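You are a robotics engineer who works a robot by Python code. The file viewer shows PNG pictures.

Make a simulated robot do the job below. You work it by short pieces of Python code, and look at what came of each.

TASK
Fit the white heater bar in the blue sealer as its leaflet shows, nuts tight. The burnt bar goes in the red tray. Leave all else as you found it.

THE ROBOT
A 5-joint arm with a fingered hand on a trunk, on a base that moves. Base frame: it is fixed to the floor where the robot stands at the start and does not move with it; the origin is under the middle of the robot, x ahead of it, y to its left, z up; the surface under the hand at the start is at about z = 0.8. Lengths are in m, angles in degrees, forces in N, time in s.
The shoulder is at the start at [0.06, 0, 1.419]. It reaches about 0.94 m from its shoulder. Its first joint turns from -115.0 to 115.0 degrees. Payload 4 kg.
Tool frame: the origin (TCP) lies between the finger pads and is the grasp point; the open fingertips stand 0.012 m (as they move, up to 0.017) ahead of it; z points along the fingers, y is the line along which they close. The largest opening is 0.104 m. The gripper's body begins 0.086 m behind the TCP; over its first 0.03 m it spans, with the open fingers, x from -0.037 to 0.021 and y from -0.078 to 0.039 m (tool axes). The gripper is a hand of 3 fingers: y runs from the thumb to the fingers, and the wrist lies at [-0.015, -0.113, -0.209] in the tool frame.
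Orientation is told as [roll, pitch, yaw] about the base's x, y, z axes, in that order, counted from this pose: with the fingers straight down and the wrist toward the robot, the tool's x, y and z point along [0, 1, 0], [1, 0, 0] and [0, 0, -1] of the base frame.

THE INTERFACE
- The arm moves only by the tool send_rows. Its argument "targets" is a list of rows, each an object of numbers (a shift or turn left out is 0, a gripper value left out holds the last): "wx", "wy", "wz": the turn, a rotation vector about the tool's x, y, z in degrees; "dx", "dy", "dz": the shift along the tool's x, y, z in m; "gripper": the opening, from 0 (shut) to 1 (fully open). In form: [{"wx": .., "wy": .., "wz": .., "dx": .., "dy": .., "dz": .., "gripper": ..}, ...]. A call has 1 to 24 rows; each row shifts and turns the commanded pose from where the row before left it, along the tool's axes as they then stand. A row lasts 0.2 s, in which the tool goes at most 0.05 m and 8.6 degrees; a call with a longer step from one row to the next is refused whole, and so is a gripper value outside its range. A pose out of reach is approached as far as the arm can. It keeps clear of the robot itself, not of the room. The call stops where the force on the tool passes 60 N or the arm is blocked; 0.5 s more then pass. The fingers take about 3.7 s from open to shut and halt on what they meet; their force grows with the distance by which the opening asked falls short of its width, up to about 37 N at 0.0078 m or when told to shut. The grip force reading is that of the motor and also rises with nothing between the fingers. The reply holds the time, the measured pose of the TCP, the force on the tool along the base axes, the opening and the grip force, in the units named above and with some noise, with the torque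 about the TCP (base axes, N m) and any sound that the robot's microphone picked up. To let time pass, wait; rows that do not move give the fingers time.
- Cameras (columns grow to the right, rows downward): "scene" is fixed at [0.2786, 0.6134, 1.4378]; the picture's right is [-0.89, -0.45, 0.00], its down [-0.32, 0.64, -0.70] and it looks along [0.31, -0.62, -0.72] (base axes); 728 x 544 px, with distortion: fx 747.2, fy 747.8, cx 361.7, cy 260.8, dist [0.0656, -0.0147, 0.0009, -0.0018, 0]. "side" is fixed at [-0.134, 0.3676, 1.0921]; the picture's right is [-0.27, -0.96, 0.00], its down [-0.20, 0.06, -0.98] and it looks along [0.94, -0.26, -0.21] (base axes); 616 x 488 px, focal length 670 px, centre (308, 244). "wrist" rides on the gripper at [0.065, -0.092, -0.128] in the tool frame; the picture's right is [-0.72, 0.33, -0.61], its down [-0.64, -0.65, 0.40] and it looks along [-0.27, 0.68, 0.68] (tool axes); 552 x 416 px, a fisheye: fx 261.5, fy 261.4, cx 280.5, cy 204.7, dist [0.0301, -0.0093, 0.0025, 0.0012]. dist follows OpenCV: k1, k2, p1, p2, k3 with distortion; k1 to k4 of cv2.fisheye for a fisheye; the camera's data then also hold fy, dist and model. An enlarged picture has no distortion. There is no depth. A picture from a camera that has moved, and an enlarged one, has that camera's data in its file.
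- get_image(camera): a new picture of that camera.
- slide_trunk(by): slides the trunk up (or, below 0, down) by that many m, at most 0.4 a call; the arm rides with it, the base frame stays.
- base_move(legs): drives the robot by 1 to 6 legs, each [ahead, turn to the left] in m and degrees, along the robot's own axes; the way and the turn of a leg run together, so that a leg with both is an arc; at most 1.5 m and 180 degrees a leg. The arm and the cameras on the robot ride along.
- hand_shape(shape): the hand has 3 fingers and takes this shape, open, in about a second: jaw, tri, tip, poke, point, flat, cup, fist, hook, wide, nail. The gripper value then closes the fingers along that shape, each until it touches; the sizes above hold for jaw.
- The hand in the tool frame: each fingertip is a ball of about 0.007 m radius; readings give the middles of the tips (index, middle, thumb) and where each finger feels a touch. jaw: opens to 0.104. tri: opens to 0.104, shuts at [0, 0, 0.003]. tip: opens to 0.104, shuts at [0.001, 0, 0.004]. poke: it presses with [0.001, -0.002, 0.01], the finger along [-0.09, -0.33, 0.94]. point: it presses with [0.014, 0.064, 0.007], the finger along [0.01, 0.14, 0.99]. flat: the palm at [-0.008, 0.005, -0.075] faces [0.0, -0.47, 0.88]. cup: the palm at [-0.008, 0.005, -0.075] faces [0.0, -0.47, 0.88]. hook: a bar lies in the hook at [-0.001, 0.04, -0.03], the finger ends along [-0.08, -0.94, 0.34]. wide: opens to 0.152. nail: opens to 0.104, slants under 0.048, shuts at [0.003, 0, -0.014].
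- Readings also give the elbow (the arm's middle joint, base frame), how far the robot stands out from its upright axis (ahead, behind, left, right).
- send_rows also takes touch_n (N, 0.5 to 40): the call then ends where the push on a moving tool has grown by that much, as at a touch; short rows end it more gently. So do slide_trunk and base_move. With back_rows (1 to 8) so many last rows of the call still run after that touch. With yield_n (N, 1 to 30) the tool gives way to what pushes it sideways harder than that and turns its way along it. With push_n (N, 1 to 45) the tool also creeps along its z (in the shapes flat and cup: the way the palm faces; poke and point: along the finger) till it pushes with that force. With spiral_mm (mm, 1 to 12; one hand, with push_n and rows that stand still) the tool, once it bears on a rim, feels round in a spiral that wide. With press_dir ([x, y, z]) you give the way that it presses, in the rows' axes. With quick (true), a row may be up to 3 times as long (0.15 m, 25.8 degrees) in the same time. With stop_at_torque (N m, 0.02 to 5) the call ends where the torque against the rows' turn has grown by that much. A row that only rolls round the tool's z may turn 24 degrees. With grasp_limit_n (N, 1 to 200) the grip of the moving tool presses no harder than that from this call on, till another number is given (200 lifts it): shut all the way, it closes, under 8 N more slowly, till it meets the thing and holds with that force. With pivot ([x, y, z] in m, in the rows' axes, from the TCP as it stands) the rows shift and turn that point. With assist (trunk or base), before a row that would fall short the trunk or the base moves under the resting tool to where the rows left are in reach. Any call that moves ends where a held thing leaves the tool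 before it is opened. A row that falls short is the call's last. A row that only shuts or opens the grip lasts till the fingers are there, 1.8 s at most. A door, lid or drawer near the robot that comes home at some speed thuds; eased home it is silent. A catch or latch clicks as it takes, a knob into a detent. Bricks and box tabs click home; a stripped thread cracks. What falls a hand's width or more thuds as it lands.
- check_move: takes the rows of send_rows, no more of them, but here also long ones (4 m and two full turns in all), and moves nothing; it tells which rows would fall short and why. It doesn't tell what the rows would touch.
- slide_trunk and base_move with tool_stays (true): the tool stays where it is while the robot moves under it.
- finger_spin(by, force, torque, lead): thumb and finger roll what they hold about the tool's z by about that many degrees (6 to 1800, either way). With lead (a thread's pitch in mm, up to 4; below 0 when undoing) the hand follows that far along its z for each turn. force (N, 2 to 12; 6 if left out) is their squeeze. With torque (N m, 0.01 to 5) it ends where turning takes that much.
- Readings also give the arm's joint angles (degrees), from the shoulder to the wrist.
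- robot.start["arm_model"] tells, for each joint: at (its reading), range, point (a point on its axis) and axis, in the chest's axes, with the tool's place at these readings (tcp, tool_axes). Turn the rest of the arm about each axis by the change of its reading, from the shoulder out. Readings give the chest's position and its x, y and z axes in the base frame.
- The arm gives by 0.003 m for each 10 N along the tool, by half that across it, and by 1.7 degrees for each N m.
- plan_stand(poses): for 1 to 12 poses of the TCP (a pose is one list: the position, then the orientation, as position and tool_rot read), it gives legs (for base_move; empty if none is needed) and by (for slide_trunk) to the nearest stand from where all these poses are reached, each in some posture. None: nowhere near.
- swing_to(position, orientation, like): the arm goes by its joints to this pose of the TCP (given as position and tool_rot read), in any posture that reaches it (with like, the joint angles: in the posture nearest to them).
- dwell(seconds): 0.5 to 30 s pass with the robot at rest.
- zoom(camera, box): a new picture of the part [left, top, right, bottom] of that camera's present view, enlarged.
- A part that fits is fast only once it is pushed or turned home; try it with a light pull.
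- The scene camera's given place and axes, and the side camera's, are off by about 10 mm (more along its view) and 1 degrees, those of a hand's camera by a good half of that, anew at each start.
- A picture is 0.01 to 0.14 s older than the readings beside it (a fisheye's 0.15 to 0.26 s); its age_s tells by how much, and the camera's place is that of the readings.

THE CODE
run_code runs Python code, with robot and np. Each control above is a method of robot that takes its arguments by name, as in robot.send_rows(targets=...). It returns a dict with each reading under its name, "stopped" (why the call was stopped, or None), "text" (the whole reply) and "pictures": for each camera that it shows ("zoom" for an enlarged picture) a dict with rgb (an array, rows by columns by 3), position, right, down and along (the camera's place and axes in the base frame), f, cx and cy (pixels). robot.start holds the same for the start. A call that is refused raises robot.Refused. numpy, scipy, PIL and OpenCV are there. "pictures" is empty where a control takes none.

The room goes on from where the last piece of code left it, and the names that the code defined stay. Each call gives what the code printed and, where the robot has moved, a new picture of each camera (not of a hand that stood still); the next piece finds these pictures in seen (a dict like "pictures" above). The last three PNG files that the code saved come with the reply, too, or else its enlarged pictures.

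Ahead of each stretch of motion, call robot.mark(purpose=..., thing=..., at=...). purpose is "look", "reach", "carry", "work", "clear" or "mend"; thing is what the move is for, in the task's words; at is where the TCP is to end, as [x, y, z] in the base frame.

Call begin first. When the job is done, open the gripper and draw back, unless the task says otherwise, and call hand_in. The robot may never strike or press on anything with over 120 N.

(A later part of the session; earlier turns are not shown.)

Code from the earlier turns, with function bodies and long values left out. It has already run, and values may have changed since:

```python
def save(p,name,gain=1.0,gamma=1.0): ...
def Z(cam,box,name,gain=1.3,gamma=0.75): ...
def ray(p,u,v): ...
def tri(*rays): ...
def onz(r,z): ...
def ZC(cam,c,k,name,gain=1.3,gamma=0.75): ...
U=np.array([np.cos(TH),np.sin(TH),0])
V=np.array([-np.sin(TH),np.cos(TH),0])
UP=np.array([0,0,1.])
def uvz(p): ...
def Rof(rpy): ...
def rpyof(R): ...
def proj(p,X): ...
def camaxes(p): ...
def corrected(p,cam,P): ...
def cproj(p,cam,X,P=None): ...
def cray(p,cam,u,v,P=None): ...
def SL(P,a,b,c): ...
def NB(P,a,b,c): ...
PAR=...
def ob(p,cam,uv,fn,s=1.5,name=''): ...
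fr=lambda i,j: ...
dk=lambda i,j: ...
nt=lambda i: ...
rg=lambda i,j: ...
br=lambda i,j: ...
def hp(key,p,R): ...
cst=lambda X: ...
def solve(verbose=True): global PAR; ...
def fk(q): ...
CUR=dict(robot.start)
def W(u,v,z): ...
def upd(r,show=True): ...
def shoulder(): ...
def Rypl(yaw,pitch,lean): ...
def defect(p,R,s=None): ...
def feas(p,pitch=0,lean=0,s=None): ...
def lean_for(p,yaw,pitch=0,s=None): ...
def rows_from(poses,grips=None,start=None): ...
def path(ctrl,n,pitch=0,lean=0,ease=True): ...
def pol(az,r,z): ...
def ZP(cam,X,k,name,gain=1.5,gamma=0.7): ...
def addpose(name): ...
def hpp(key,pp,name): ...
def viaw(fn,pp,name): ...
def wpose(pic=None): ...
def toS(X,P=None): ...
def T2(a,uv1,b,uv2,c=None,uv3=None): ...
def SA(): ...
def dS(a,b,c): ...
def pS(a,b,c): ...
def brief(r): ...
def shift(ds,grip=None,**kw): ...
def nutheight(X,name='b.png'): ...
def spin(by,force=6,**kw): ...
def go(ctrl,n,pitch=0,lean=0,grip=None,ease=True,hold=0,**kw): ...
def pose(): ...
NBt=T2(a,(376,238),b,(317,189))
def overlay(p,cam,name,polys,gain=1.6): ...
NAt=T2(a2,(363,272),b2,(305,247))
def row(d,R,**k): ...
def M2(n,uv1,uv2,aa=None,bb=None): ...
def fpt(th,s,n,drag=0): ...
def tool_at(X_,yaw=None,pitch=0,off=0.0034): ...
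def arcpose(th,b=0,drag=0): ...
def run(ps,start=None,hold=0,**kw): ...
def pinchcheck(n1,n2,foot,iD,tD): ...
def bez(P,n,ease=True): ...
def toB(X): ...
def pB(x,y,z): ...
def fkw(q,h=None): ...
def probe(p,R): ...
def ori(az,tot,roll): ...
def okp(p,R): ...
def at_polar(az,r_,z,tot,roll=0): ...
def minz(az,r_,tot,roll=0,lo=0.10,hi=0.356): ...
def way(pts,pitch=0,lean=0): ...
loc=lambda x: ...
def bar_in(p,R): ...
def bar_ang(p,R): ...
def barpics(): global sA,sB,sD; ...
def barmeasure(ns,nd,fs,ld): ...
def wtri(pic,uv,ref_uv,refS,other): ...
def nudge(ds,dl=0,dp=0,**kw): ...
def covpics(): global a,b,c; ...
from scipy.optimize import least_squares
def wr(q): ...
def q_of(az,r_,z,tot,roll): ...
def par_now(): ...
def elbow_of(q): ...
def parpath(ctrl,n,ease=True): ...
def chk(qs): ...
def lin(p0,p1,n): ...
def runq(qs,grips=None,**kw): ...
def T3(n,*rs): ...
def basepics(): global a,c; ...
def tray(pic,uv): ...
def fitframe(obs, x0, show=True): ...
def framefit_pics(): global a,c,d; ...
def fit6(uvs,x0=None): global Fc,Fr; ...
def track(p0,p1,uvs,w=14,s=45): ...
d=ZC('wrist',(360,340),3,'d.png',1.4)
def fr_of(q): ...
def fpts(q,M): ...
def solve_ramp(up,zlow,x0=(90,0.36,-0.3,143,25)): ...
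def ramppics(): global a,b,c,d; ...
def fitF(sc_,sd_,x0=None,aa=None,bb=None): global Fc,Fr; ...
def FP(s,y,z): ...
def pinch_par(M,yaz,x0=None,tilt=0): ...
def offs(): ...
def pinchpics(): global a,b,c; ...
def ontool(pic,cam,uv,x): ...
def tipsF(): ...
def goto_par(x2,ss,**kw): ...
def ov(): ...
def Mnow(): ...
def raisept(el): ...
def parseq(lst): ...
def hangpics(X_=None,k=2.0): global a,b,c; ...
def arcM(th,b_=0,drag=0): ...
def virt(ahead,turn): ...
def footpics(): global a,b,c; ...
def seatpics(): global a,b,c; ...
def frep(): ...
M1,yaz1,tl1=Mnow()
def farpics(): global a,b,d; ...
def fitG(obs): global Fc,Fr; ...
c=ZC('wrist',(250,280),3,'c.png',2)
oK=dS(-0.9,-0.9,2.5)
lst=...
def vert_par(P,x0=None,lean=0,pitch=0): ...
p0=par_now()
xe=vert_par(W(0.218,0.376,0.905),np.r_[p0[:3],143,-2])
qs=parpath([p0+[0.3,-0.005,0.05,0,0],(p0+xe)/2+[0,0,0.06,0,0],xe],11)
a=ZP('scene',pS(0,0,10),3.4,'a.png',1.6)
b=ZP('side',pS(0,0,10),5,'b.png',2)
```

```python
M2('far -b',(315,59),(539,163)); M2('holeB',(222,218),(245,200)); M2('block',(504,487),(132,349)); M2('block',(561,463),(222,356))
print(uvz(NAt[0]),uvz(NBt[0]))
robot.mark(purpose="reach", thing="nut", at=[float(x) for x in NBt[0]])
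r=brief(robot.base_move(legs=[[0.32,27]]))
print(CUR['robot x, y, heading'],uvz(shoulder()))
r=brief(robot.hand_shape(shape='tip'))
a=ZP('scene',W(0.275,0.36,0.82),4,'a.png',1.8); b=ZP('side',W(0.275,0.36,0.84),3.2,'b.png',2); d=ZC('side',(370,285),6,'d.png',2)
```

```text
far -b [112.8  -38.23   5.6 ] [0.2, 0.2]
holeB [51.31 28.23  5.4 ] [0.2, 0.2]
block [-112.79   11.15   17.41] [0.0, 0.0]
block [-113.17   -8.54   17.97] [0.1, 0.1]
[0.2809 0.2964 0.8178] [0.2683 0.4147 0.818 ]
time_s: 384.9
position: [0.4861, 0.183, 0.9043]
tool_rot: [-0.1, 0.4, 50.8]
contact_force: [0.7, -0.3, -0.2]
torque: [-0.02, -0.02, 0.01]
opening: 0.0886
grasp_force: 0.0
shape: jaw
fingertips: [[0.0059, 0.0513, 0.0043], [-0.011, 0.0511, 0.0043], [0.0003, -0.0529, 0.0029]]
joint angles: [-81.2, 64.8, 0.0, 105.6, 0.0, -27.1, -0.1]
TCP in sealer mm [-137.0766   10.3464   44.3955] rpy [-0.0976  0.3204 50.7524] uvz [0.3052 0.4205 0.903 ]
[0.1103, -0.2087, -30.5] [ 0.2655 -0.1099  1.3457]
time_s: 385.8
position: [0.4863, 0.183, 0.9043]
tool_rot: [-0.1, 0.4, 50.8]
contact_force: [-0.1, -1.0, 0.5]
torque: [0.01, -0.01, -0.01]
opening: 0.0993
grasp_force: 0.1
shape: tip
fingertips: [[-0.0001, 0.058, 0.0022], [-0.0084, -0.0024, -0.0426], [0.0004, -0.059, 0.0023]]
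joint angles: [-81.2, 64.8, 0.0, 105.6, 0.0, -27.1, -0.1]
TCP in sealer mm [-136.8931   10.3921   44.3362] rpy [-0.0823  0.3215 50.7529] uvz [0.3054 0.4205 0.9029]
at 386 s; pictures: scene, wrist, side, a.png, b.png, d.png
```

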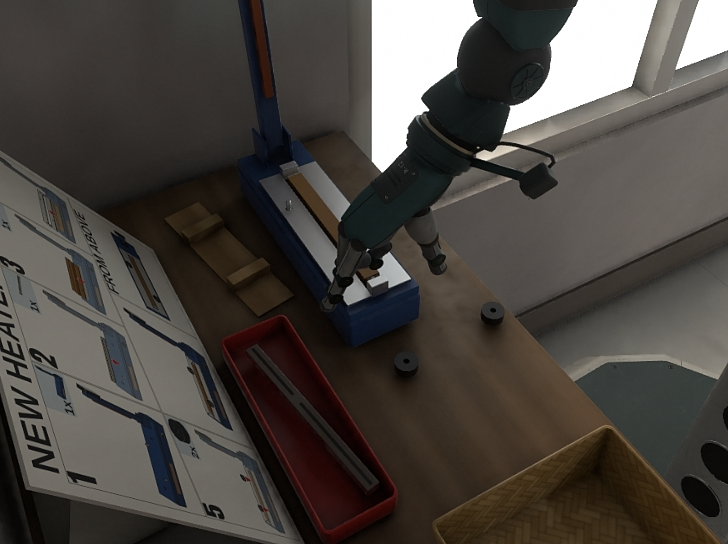

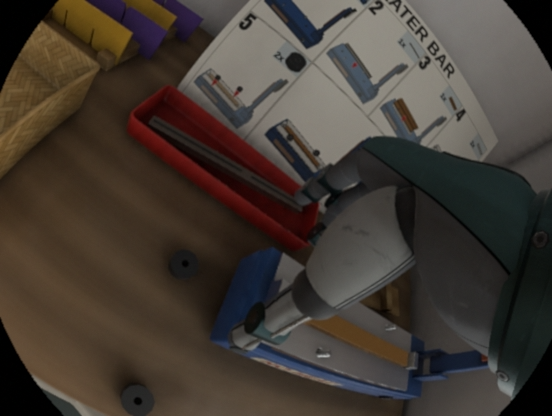

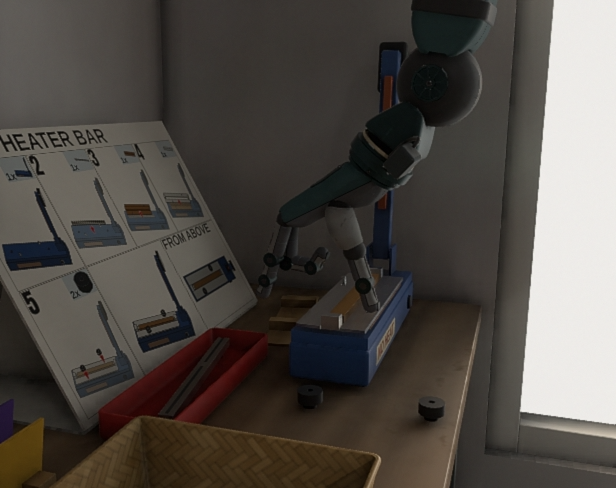

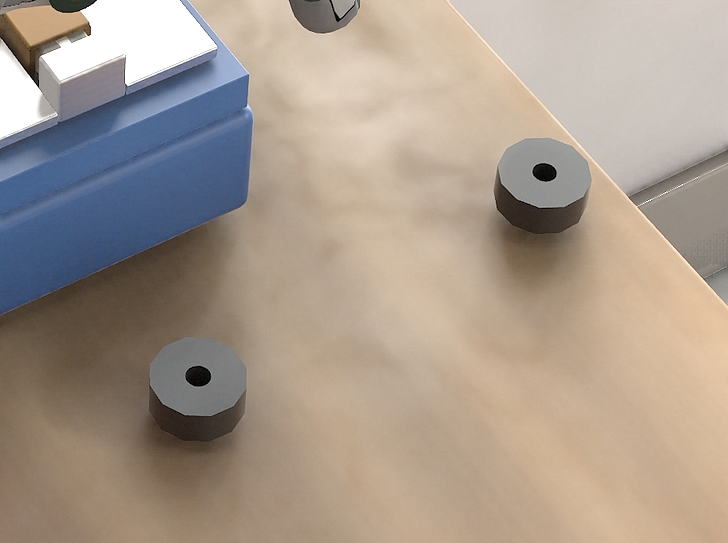

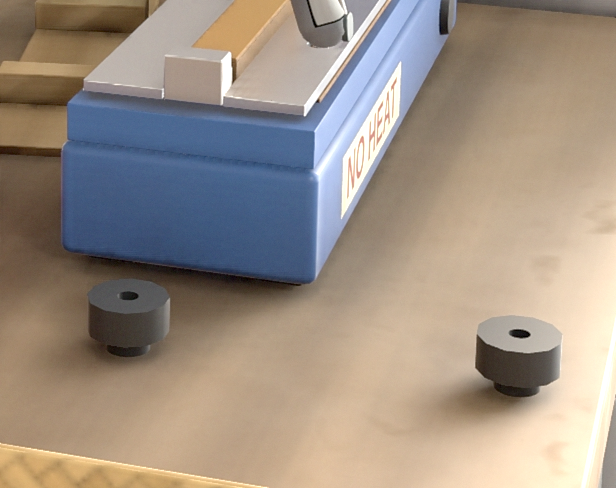

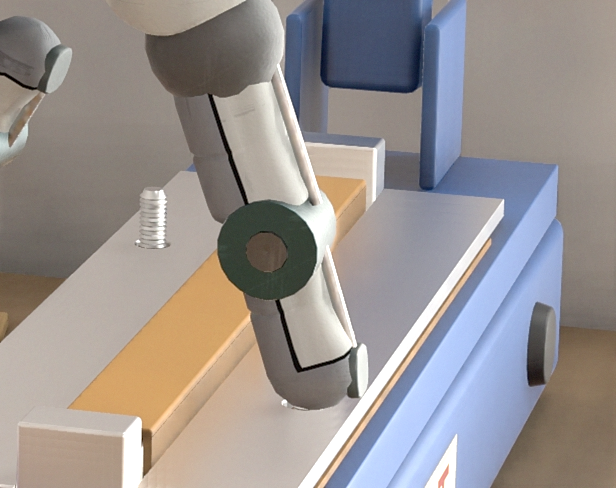

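```python
NB_,e=T2(a,(198,376),b,(129,296)); NA_,e2=T2(a,(544,172),b,(519,334)); print(uvz(NB_),uvz(NA_),e,e2)
r=go([NB_+[0,0,0.08],NB_+[0,0,0.04],NB_+[0,0,-0.0008]],10,grip=0.36)
def nutpics(X_,k=7):
    global a,b,c
    a=ZP('scene',X_,k,'a.png',1.8); b=ZP('side',X_,k,'b.png',2.2); c=ZC('wrist',(272,262),4,'c.png',2.2)
nutpics(NB_); print((pose()[0]-NB_)@np.array([U,V,UP]).T*1000)
```

```text
[0.2692 0.4142 0.8178] [0.2812 0.2966 0.8177] [0.1, 0.1] [0.2, 0.2]
time_s: 388.6
position: [0.4535, 0.1968, 0.8183]
tool_rot: [0.1, 0.2, 54.3]
contact_force: [-0.1, -0.3, -0.6]
torque: [0.03, 0.0, 0.02]
opening: 0.0376
grasp_force: 0.1
shape: tip
fingertips: [[-0.0002, 0.0265, 0.0039], [-0.0092, -0.0042, -0.0471], [0.0002, -0.0265, 0.003]]
joint angles: [-85.1, 78.6, 0.0, 96.1, 0.0, -31.5, 0.1]
TCP in sealer mm [-172.9259    3.8739  -41.67  ] rpy [ 0.0666  0.1639 54.3779] uvz [0.2694 0.414  0.8169]
[ 0.1413 -0.2663 -0.8834]
at 389 s; pictures: scene, wrist, side, a.png, b.png, c.png
```

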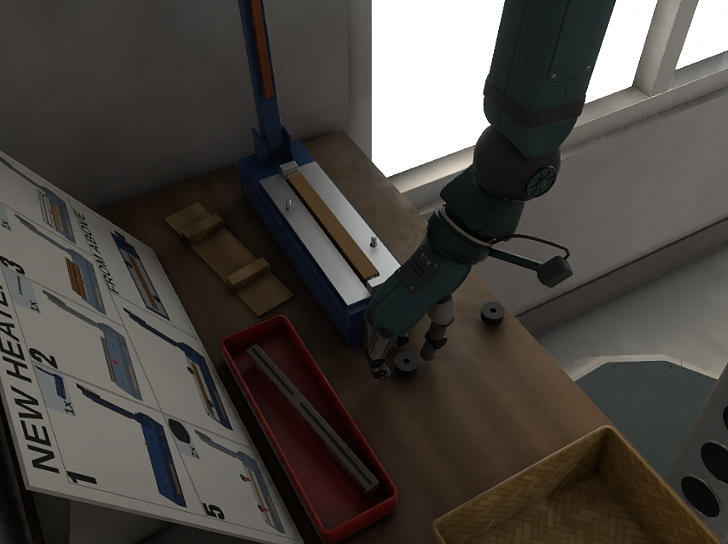

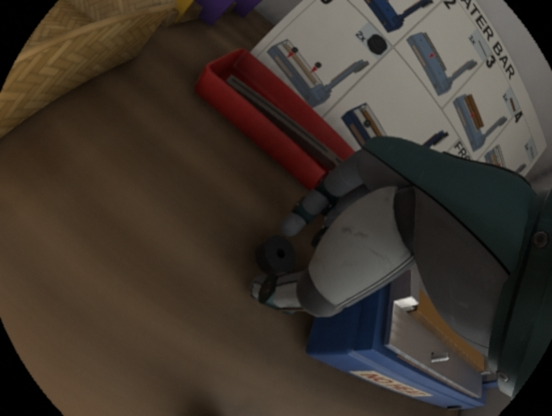

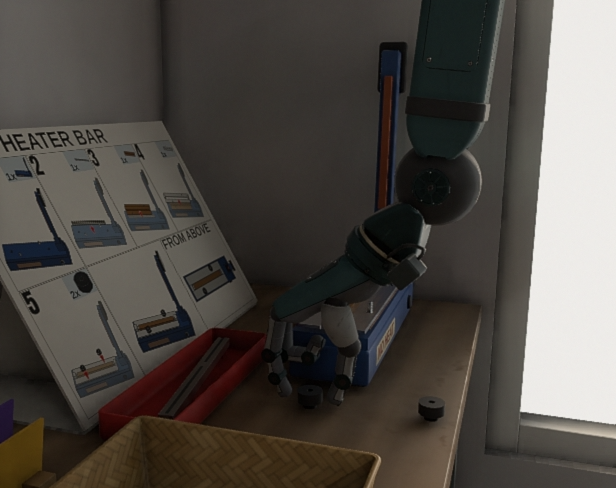

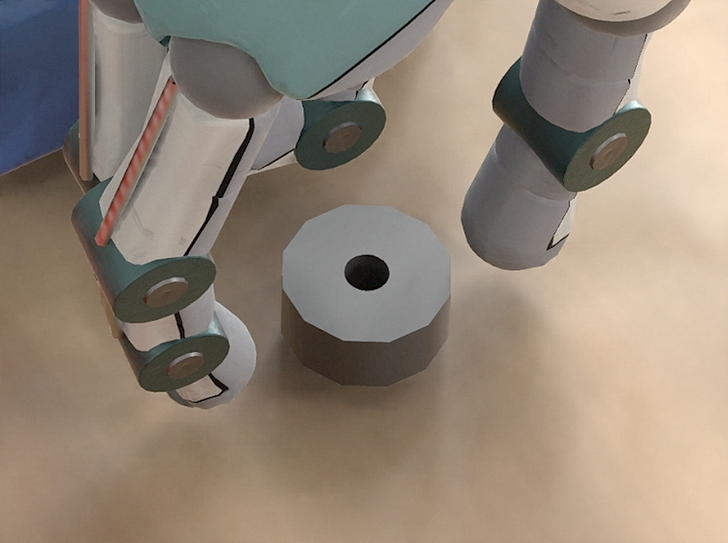

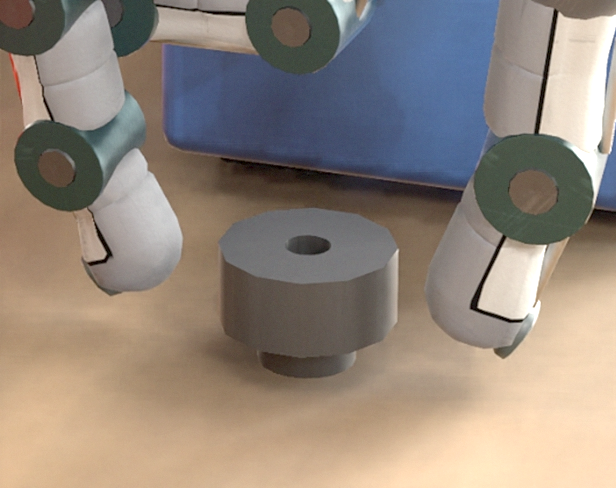

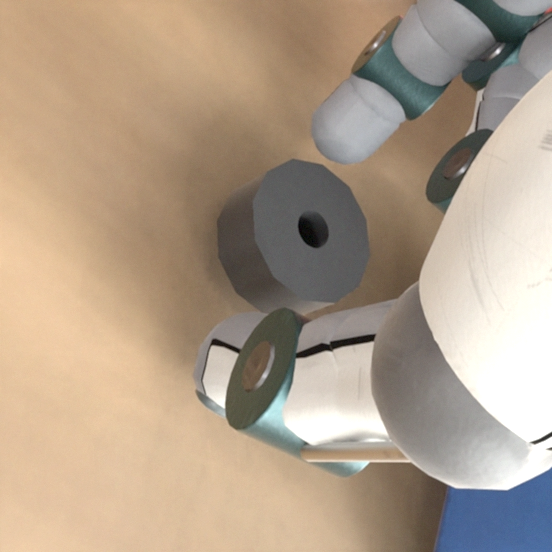

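```python
i_=T2(a,(208,358),b,(134,243))[0]; t_=T2(a,(513,217),b,(480,296))[0]
print('index',(uvz(i_-NB_)*1000).round(1),'thumb',(uvz(t_-NB_)*1000).round(1))
mid=uvz((i_+t_)/2-NB_)*1000
if abs(mid[0])<1.6 and -7<mid[2]<-2.5:
    r=brief(robot.send_rows(targets=[{'gripper':0.0},{},{}],grasp_limit_n=7))
    nutpics(NB_)
```

```text
index [ 0.6 26.6 -3.7] thumb [ -0.2 -25.4  -3.5]
time_s: 390.5
position: [0.4537, 0.1971, 0.8168]
tool_rot: [0.0, 0.2, 54.3]
contact_force: [-0.2, 0.4, -0.4]
mean force: [0.06, 0.11, -0.1]
torque: [0.01, -0.02, 0.05]
opening: 0.0222
grasp_force: 7.3
shape: tip
fingertips: [[-0.0004, 0.0168, 0.0036], [-0.009, -0.0037, -0.0547], [0.0001, -0.0179, 0.0031]]
touch: [[0.0002, 0.0121, 0.0049], -, [-0.0007, -0.0124, 0.0029]]
joint angles: [-85.0, 78.6, 0.0, 96.1, 0.0, -31.5, 0.0]
TCP in sealer mm [-171.8626    4.4328  -41.3956] rpy [-0.0151  0.1344 54.3721] uvz [0.2704 0.4145 0.8172]
at 391 s; pictures: scene, wrist, side, a.png, b.png, c.png
```

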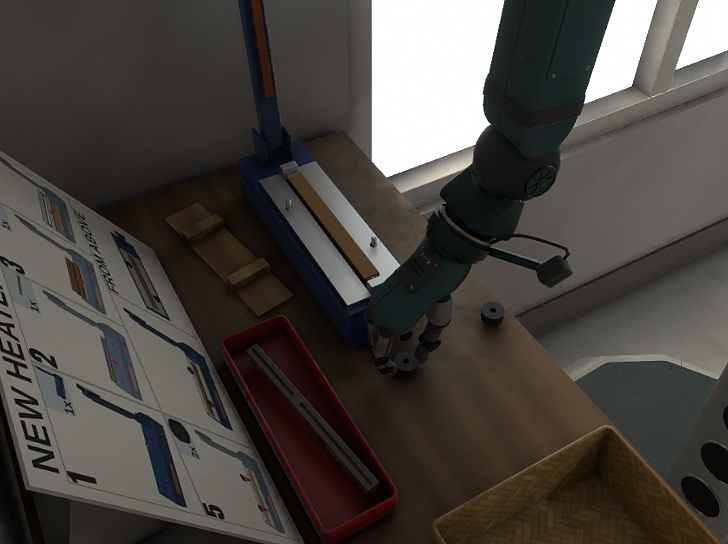

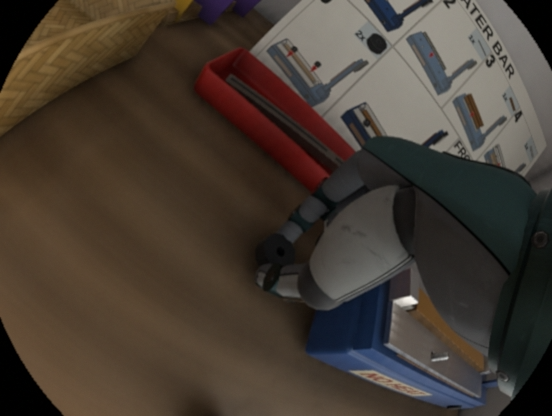

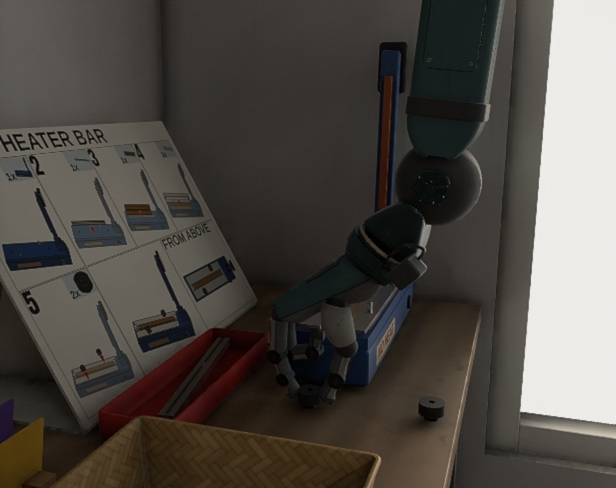

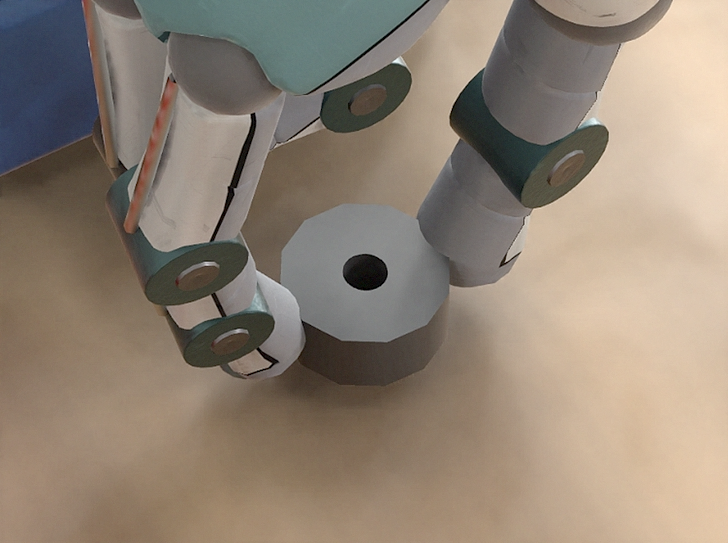

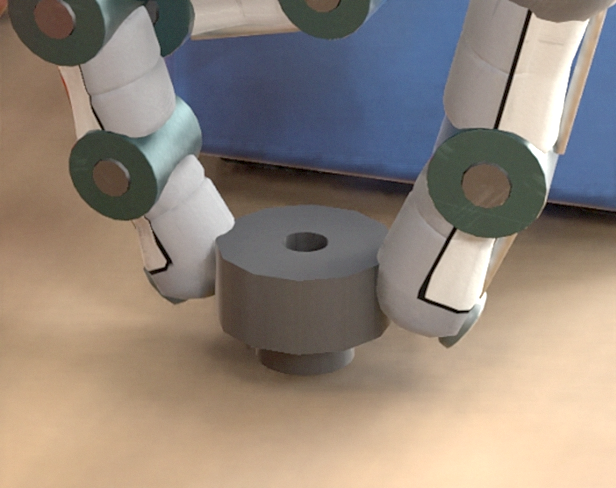

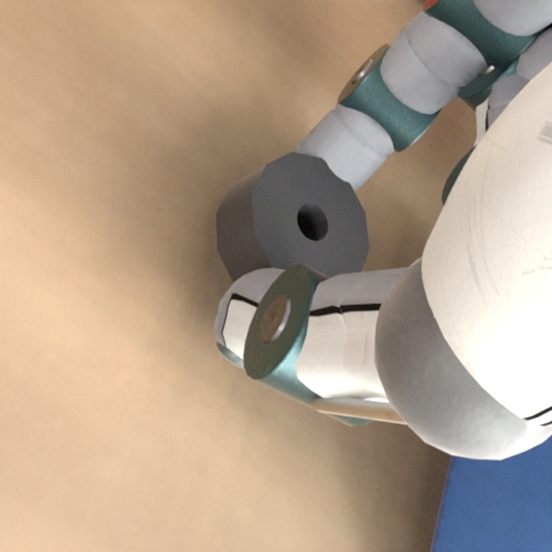

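```python
SB=pS(49.9,28.2,0); SA=pS(-49.7,-27.9,0)
robot.mark(purpose="carry", thing="nut", at=[float(x) for x in SB+[0,0,0.0255]])
p,R=pose()
ctrl=[p+[0,0,0.11],p+[0,0,0.135],SB+dS(-40,-3,75),SB+[0,0,0.0395]]
print([toS(q).round(0) for q,_ in path(ctrl,15)])
r=go(ctrl,15)
nutpics(SB+[0,0,0.025],8)
```

```text
Traceback (most recent call last):
  File "code165", line 5, in <module>
    ctrl=[p+[0,0,0.11],p+[0,0,0.135],SB+dS(-40,-3,75),SB+[0,0,0.0395]]
                                        ~~^^^^^^^^^^^
  File "code27", line 4, in dS
    def dS(a,b,c): return SA().T@np.array([a,b,c])/1000
                          ~~^^
TypeError: 'numpy.ndarray' object is not callable
at 391 s; pictures: none, as the robot has not moved
```

```python
import linecache
def SA():
    t=PAR['sealer'][3]; return np.array([[np.cos(t),np.sin(t),0],[-np.sin(t),np.cos(t),0],[0,0,1]])
StB=pS(49.9,28.2,0); StA=pS(-49.7,-27.9,0)
p,R=pose()
ctrl=[p+[0,0,0.11],p+[0,0,0.135],StB+dS(-40,-3,75),StB+[0,0,0.0395]]
pl=[toS(q).round(0) for q,_ in path(ctrl,15)]; print(pl)
assert all(q[2]>45 or q[0]<-148 or q[0]>40 for q in pl)
r=go(ctrl,15)
nutpics(StB+[0,0,0.025],8)
```

```text
[array([-172.,    4.,  -31.]), array([-172.,    4.,  -17.]), array([-171.,    5.,    2.]), array([-168.,    5.,   23.]), array([-159.,    6.,   46.]), array([-139.,    8.,   63.]), array([-114.,   11.,   71.]), array([-86.,  14.,  73.]), array([-59.,  17.,  72.]), array([-33.,  20.,  68.]), array([-10.,  22.,  64.]), array([11., 25., 58.]), array([29., 26., 52.]), array([42., 28., 45.]), array([50., 28., 39.])]
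time_s: 394.0
position: [0.6531, 0.0956, 0.8979]
tool_rot: [0.0, -0.4, 32.5]
contact_force: [0.3, 0.0, -0.2]
torque: [0.02, -0.01, 0.0]
opening: 0.0221
grasp_force: 7.5
shape: tip
fingertips: [[-0.0004, 0.0168, 0.0036], [-0.0099, -0.0034, -0.0589], [-0.0009, -0.0176, 0.0018]]
touch: [[-0.0003, 0.013, 0.0043], -, [-0.0014, -0.0124, 0.0026]]
joint angles: [-63.2, 69.2, 0.0, 92.3, 0.0, -18.8, 0.1]
TCP in sealer mm [49.8585 28.7827 39.7153] rpy [ 0.0318 -0.3481 32.5391] uvz [0.4921 0.4393 0.8983]
at 394 s; pictures: scene, wrist, side, a.png, b.png, c.png
```

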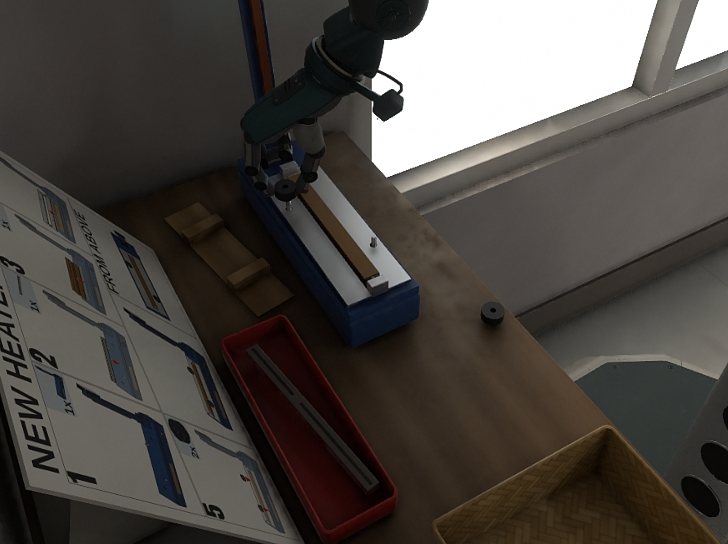

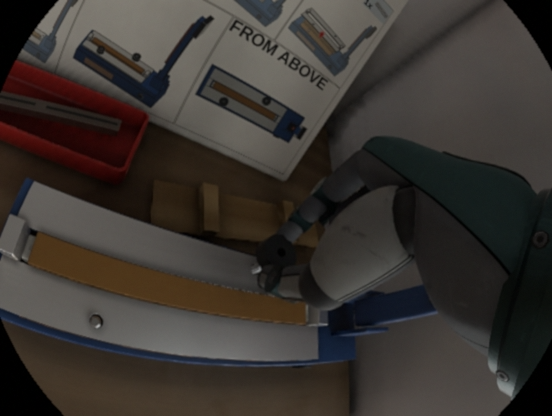

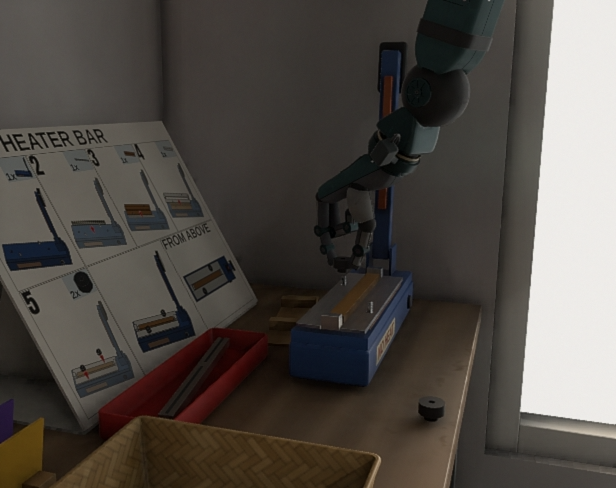

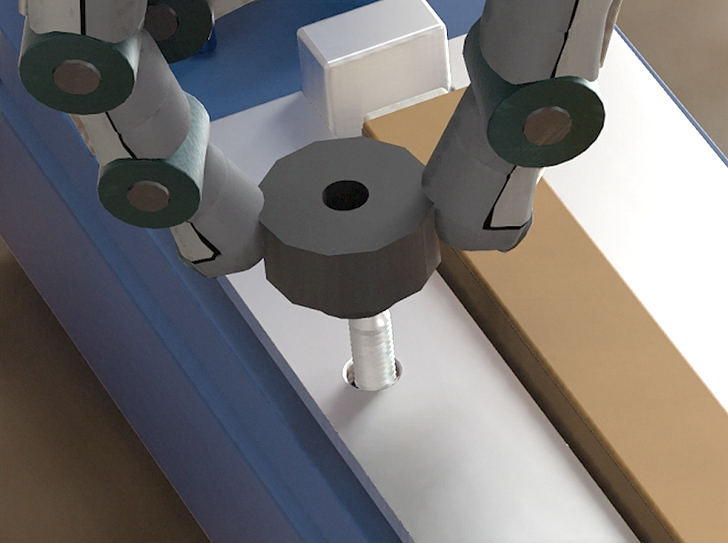

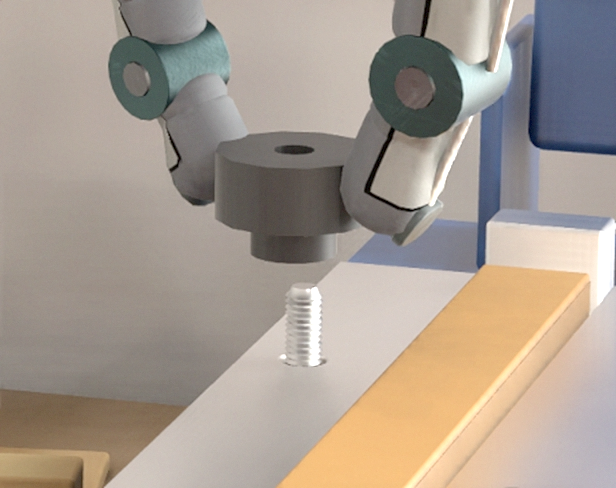

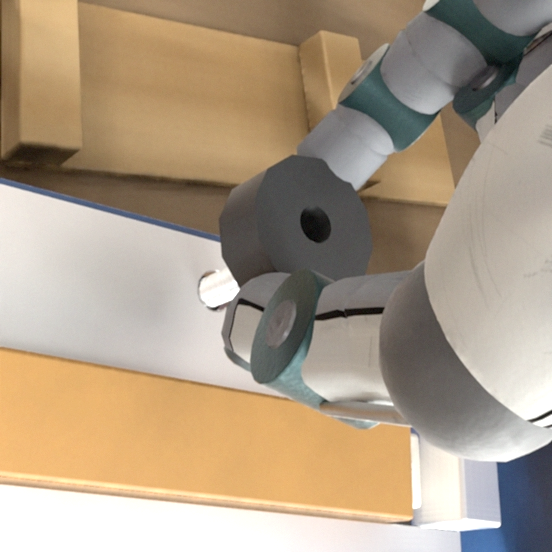

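```python
n_=M2('nut top',(345,195),(294,149)); print('stud tip px',cproj(a,'scene',StB+[0,0,0.0183]),cproj(b,'side',StB+[0,0,0.0183]))
dd=np.array([49.9,28.2])-n_[:2]; print(dd)
nudge([(dd[0]/2,dd[1]/2,-1.2),(dd[0]/2,dd[1]/2,36.8-n_[2]+1.2)])
a0,b0=a,b; nutpics(StB+[0,0,0.025],8)
def nuttrack(ua,ub):
    u1=track(a0,a,[ua],w=30,s=130)[0]; u2=track(b0,b,[ub],w=22,s=120)[0]; print(u1,u2); return M2('nut top',u1,u2)
n_=nuttrack((345,195),(294,149))
```

```text
nut top [49.01 29.93 40.97] [0.0, 0.0]
stud tip px [366.5049 309.1386] [303.2494 285.5066]
[ 0.8865 -1.7349]
time_s: 394.9
position: [0.6538, 0.0927, 0.8926]
tool_rot: [-0.1, -0.4, 32.5]
contact_force: [0.4, -0.6, -0.8]
torque: [-0.01, -0.01, 0.01]
opening: 0.0222
grasp_force: 6.8
shape: tip
fingertips: [[-0.0004, 0.0168, 0.0036], [-0.0099, -0.0034, -0.0589], [-0.0002, -0.0185, 0.003]]
touch: [[-0.0006, 0.0122, 0.0041], -, [0.0005, -0.0122, 0.0024]]
joint angles: [-63.0, 69.9, 0.0, 92.1, 0.0, -19.2, -0.1]
TCP in sealer mm [51.0265 26.7032 34.0434] rpy [-0.0774 -0.301  32.5192] uvz [0.4933 0.4372 0.8926]
(357, 214) (306, 179)
nut top [49.98 28.09 35.97] [0.0, 0.0]
at 395 s; pictures: scene, wrist, side, a.png, b.png, c.png
```

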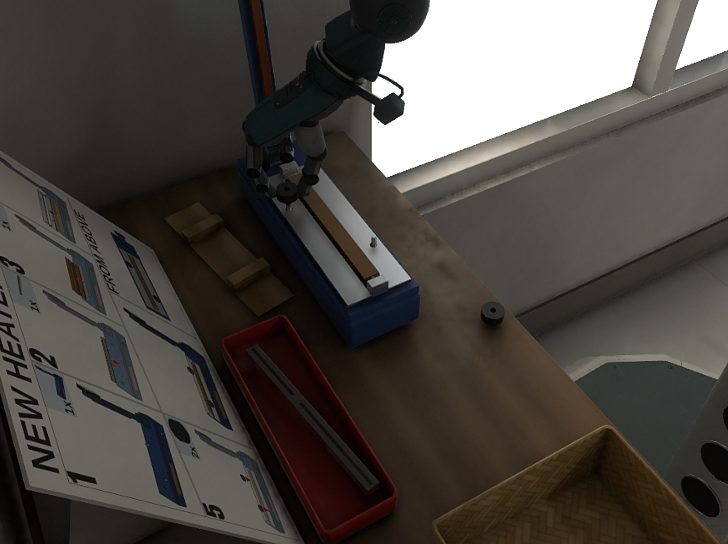

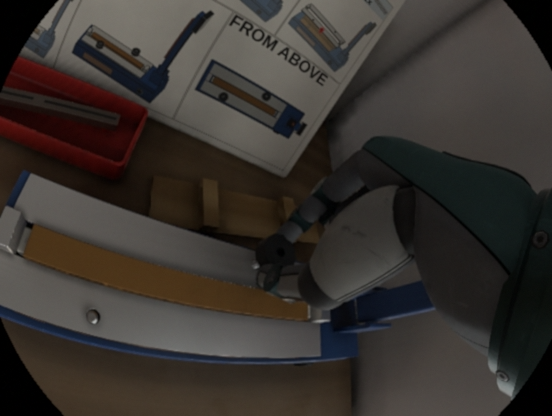

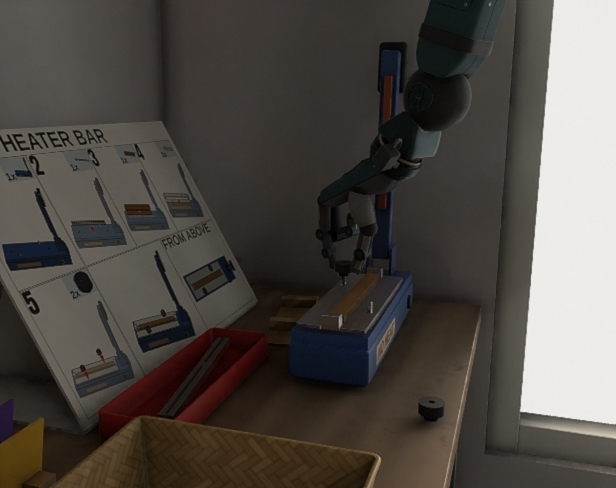

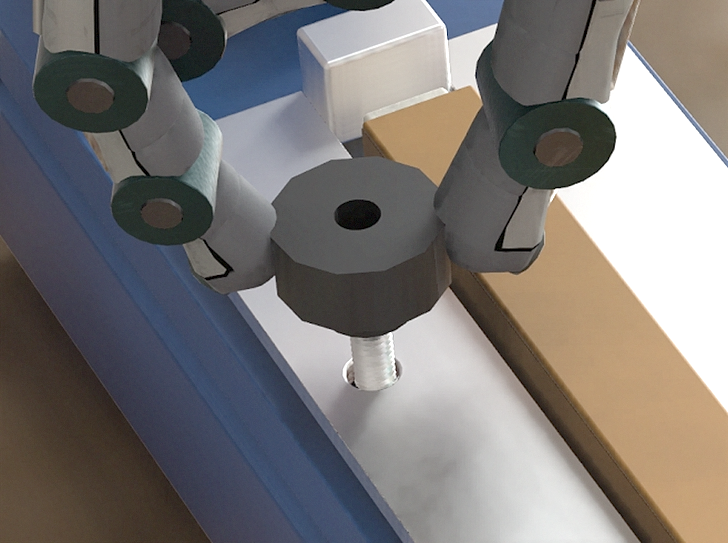

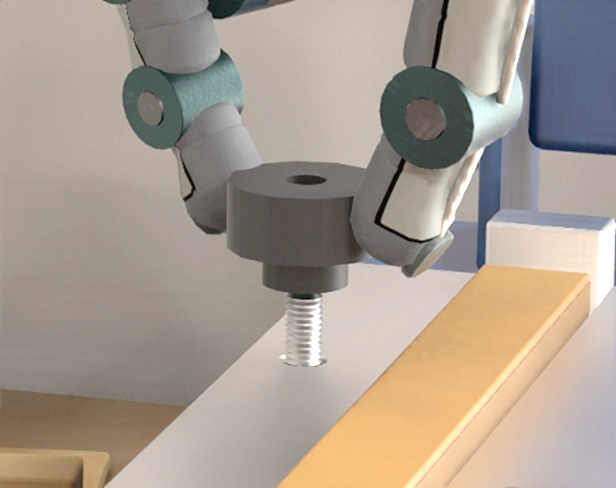

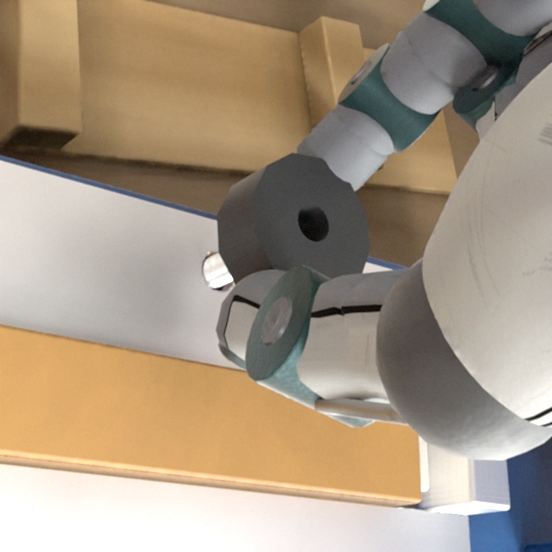

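```python
shift([dS(0,0,-x) for x in (1.2,1.5,1.8,1.8,1.5,1.2,0.9,0.6)],touch_n=3)
nutpics(StB+[0,0,0.025],8); n_=nuttrack((345,195),(294,149))
```

```text
time_s: 397.2
position: [0.6533, 0.0916, 0.8835]
tool_rot: [-0.1, -0.4, 32.5]
contact_force: [1.0, -0.7, -2.3]
torque: [0.02, -0.03, 0.0]
opening: 0.0222
grasp_force: 7.4
shape: tip
fingertips: [[-0.0004, 0.0168, 0.0036], [-0.0099, -0.0034, -0.0589], [0.0, -0.0185, 0.0016]]
touch: [[-0.0003, 0.0128, 0.0039], -, [0.0002, -0.0117, 0.0025]]
joint angles: [-63.1, 71.3, 0.0, 91.0, 0.0, -19.7, 0.0]
stopped in row 8: the force on the tool changed by as much as was asked; the commanded pose now lies on the row's line, as far along as the tool got
TCP in sealer mm [50.9136 26.514  25.0366] rpy [-0.0726 -0.351  32.5225] uvz [0.4932 0.437  0.8836]
(364, 269) (306, 240)
nut top [49.85 27.92 25.86] [0.1, 0.1]
at 397 s; pictures: scene, wrist, side, a.png, b.png, c.png
```

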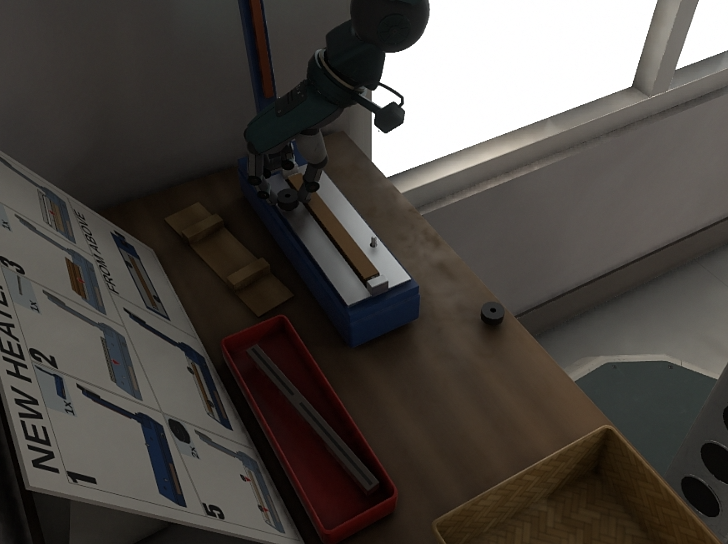

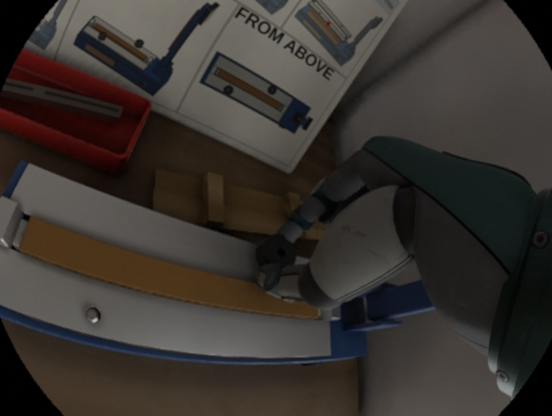

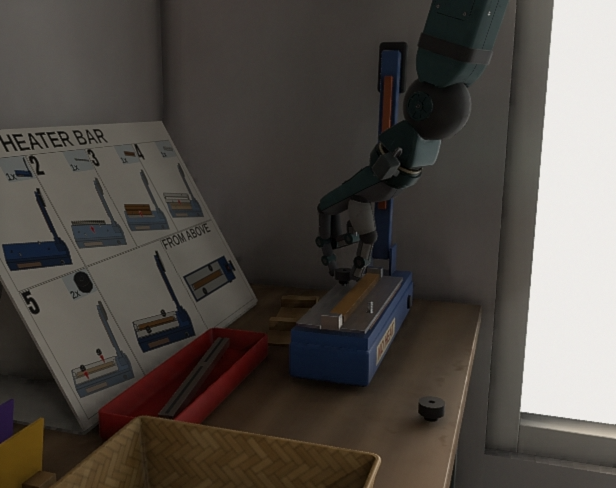

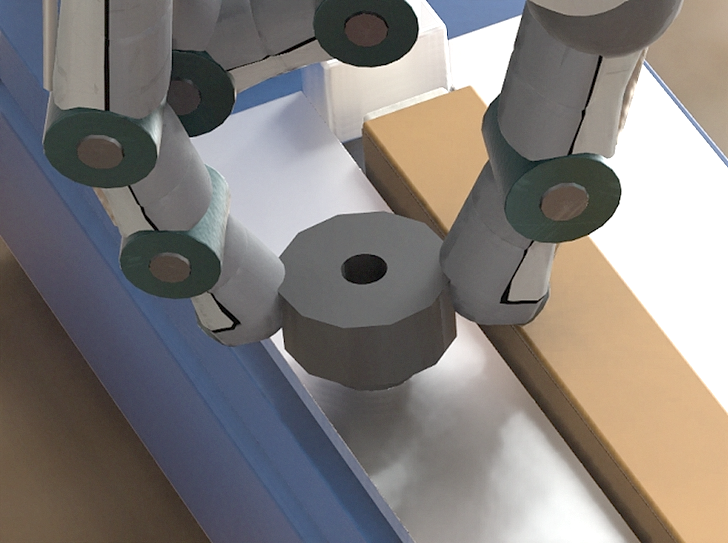

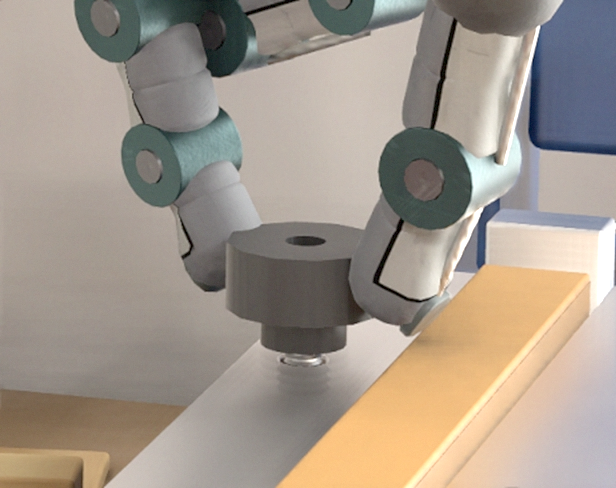

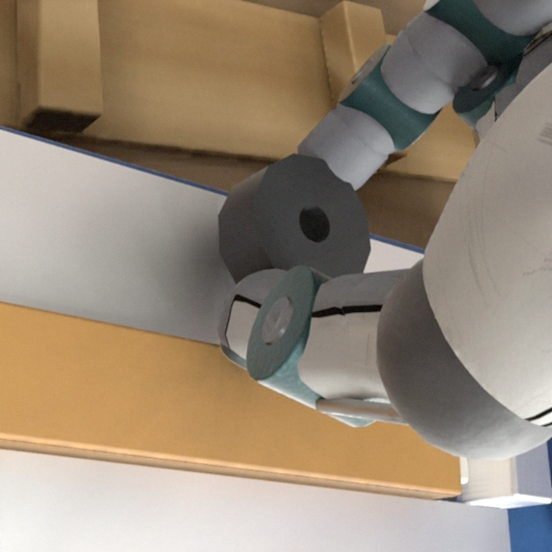

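```python
robot.mark(purpose="work", thing="nut", at=[float(x) for x in pose()[0]])
r=spin(380,force=6); print(r['text'])
nutpics(StB+[0,0,0.025],8); n_=nuttrack((345,195),(294,149)); print(toS(pose()[0]))
```

```text
{'stopped': None, 'time_s': 417.7, 'position': [0.6515, 0.0922, 0.8835], 'contact_force': [0.1, 0.6, 0.4], 'torque': [0.0, -0.01, -0.02], 'opening': 0.0273, 'grasp_force': 0.0, 'fingertips': [[0.0048, 0.021, 0.0042], [-0.0084, -0.0029, -0.0515], [-0.0048, -0.0223, 0.0033]], 'fingers rolled': 380.0, 'strokes': 10}
time_s: 417.7
position: [0.6515, 0.0922, 0.8835]
tool_rot: [-0.1, -0.4, 32.5]
contact_force: [0.1, 0.6, 0.4]
torque: [0.0, -0.01, -0.02]
opening: 0.0273
grasp_force: 0.0
shape: tip
fingertips: [[0.0048, 0.021, 0.0042], [-0.0084, -0.0029, -0.0515], [-0.0048, -0.0223, 0.0033]]
joint angles: [-63.1, 71.3, 0.0, 91.1, 0.0, -19.8, 0.0]
elbow: [0.4443, -0.0582, 1.4189]
trunk travel left (down, up): [-0.859, 0.131]
robot x, y, heading: [0.1103, -0.2087, -30.5]
stands out: [0.353, 0.286, 0.582, 0.326]
chest position: [0.1095, -0.2076, 1.3456]
chest axes: [[0.8606, -0.5092, 0.0], [0.5092, 0.8606, -0.0002], [0.0001, 0.0002, 1.0]]
fingers rolled: 380.0
strokes: 10
(364, 276) (305, 249)
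nut top [49.99 28.03 24.38] [0.0, 0.0]
[50.3676 25.7432 25.0124]
at 418 s; pictures: scene, wrist, side, a.png, b.png, c.png
```

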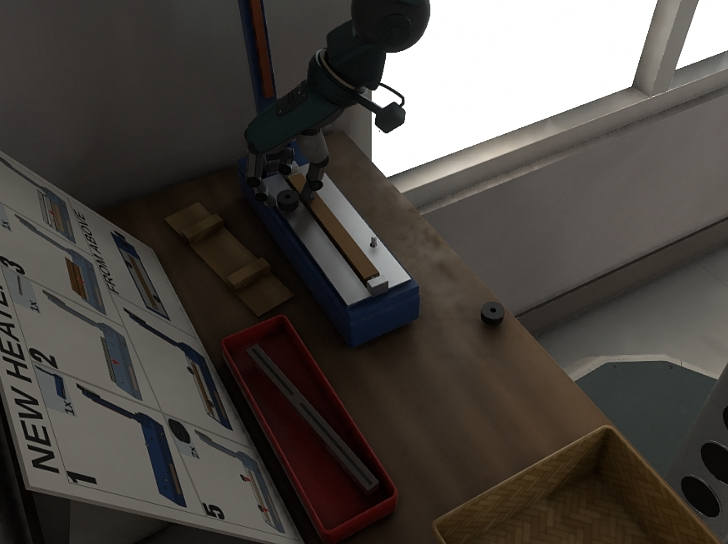

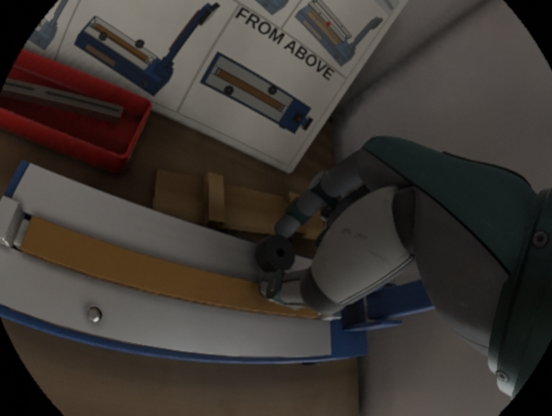

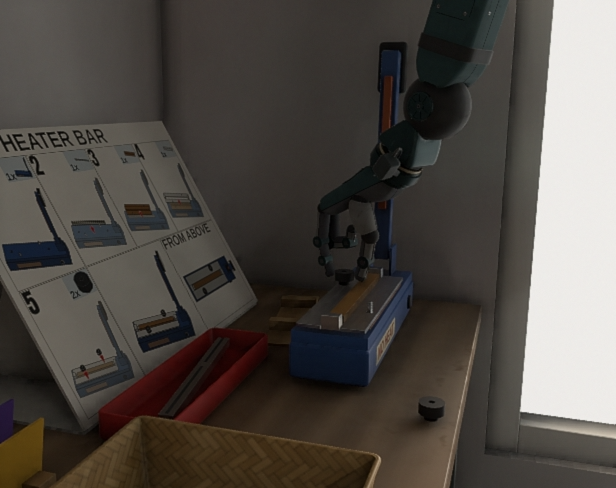

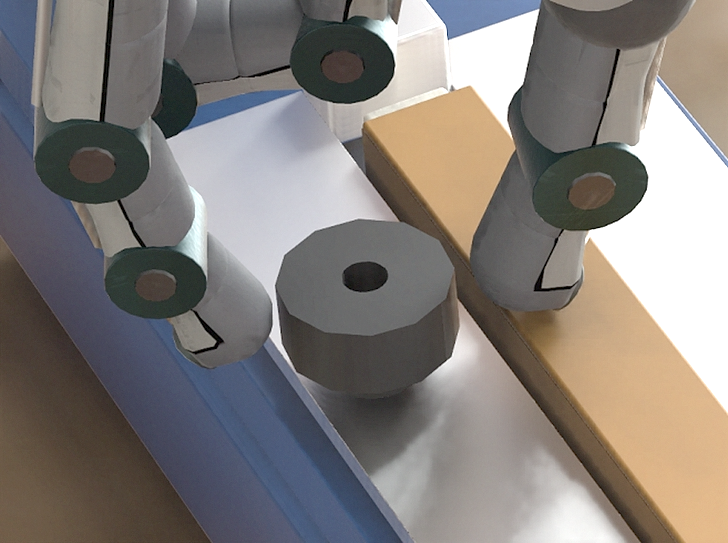

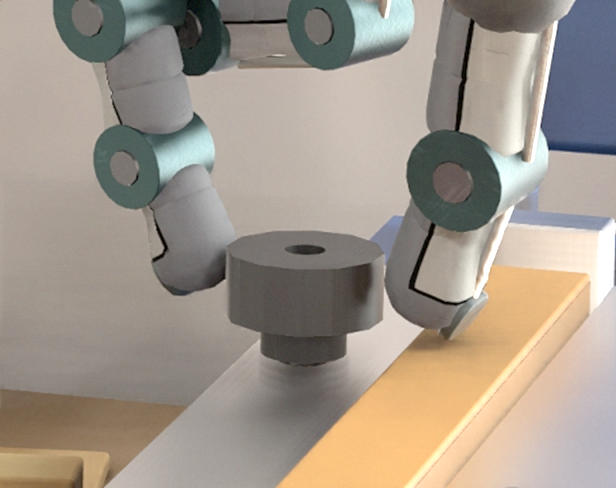

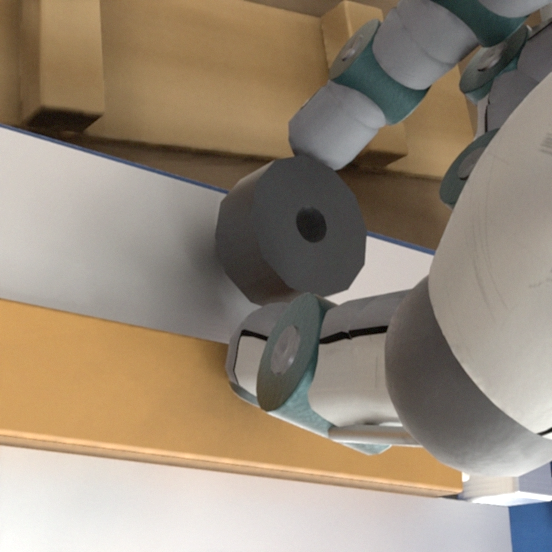

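```python
r=spin(440,force=10); print([l for l in r['text'].split('\n')][-4:])
nutpics(StB+[0,0,0.025],8); n_=nuttrack((345,195),(294,149)); print(toS(pose()[0]))
```

```text
{'stopped': None, 'time_s': 444.0, 'position': [0.6518, 0.0925, 0.8836], 'contact_force': [-0.2, -0.6, 0.4], 'mean force': [0.77, -0.04, 0.1], 'torque': [0.03, 0.0, -0.01], 'opening': 0.0277, 'grasp_force': 0.1, 'fingertips': [[0.0056, 0.0212, 0.004], [-0.0088, -0.004, -0.0497], [-0.0075, -0.0215, 0.003]], 'fingers rolled': 436.0, 'strokes': 12}
['chest position: [0.1095, -0.2076, 1.3456]', 'chest axes: [[0.8606, -0.5092, 0.0], [0.5092, 0.8606, -0.0002], [0.0001, 0.0002, 1.0]]', 'fingers rolled: 436.0', 'strokes: 12']
(365, 285) (305, 258)
nut top [49.87 28.02 22.87] [0.0, 0.0]
[50.3937 25.8643 25.0081]
at 444 s; pictures: scene, wrist, side, a.png, b.png, c.png
```

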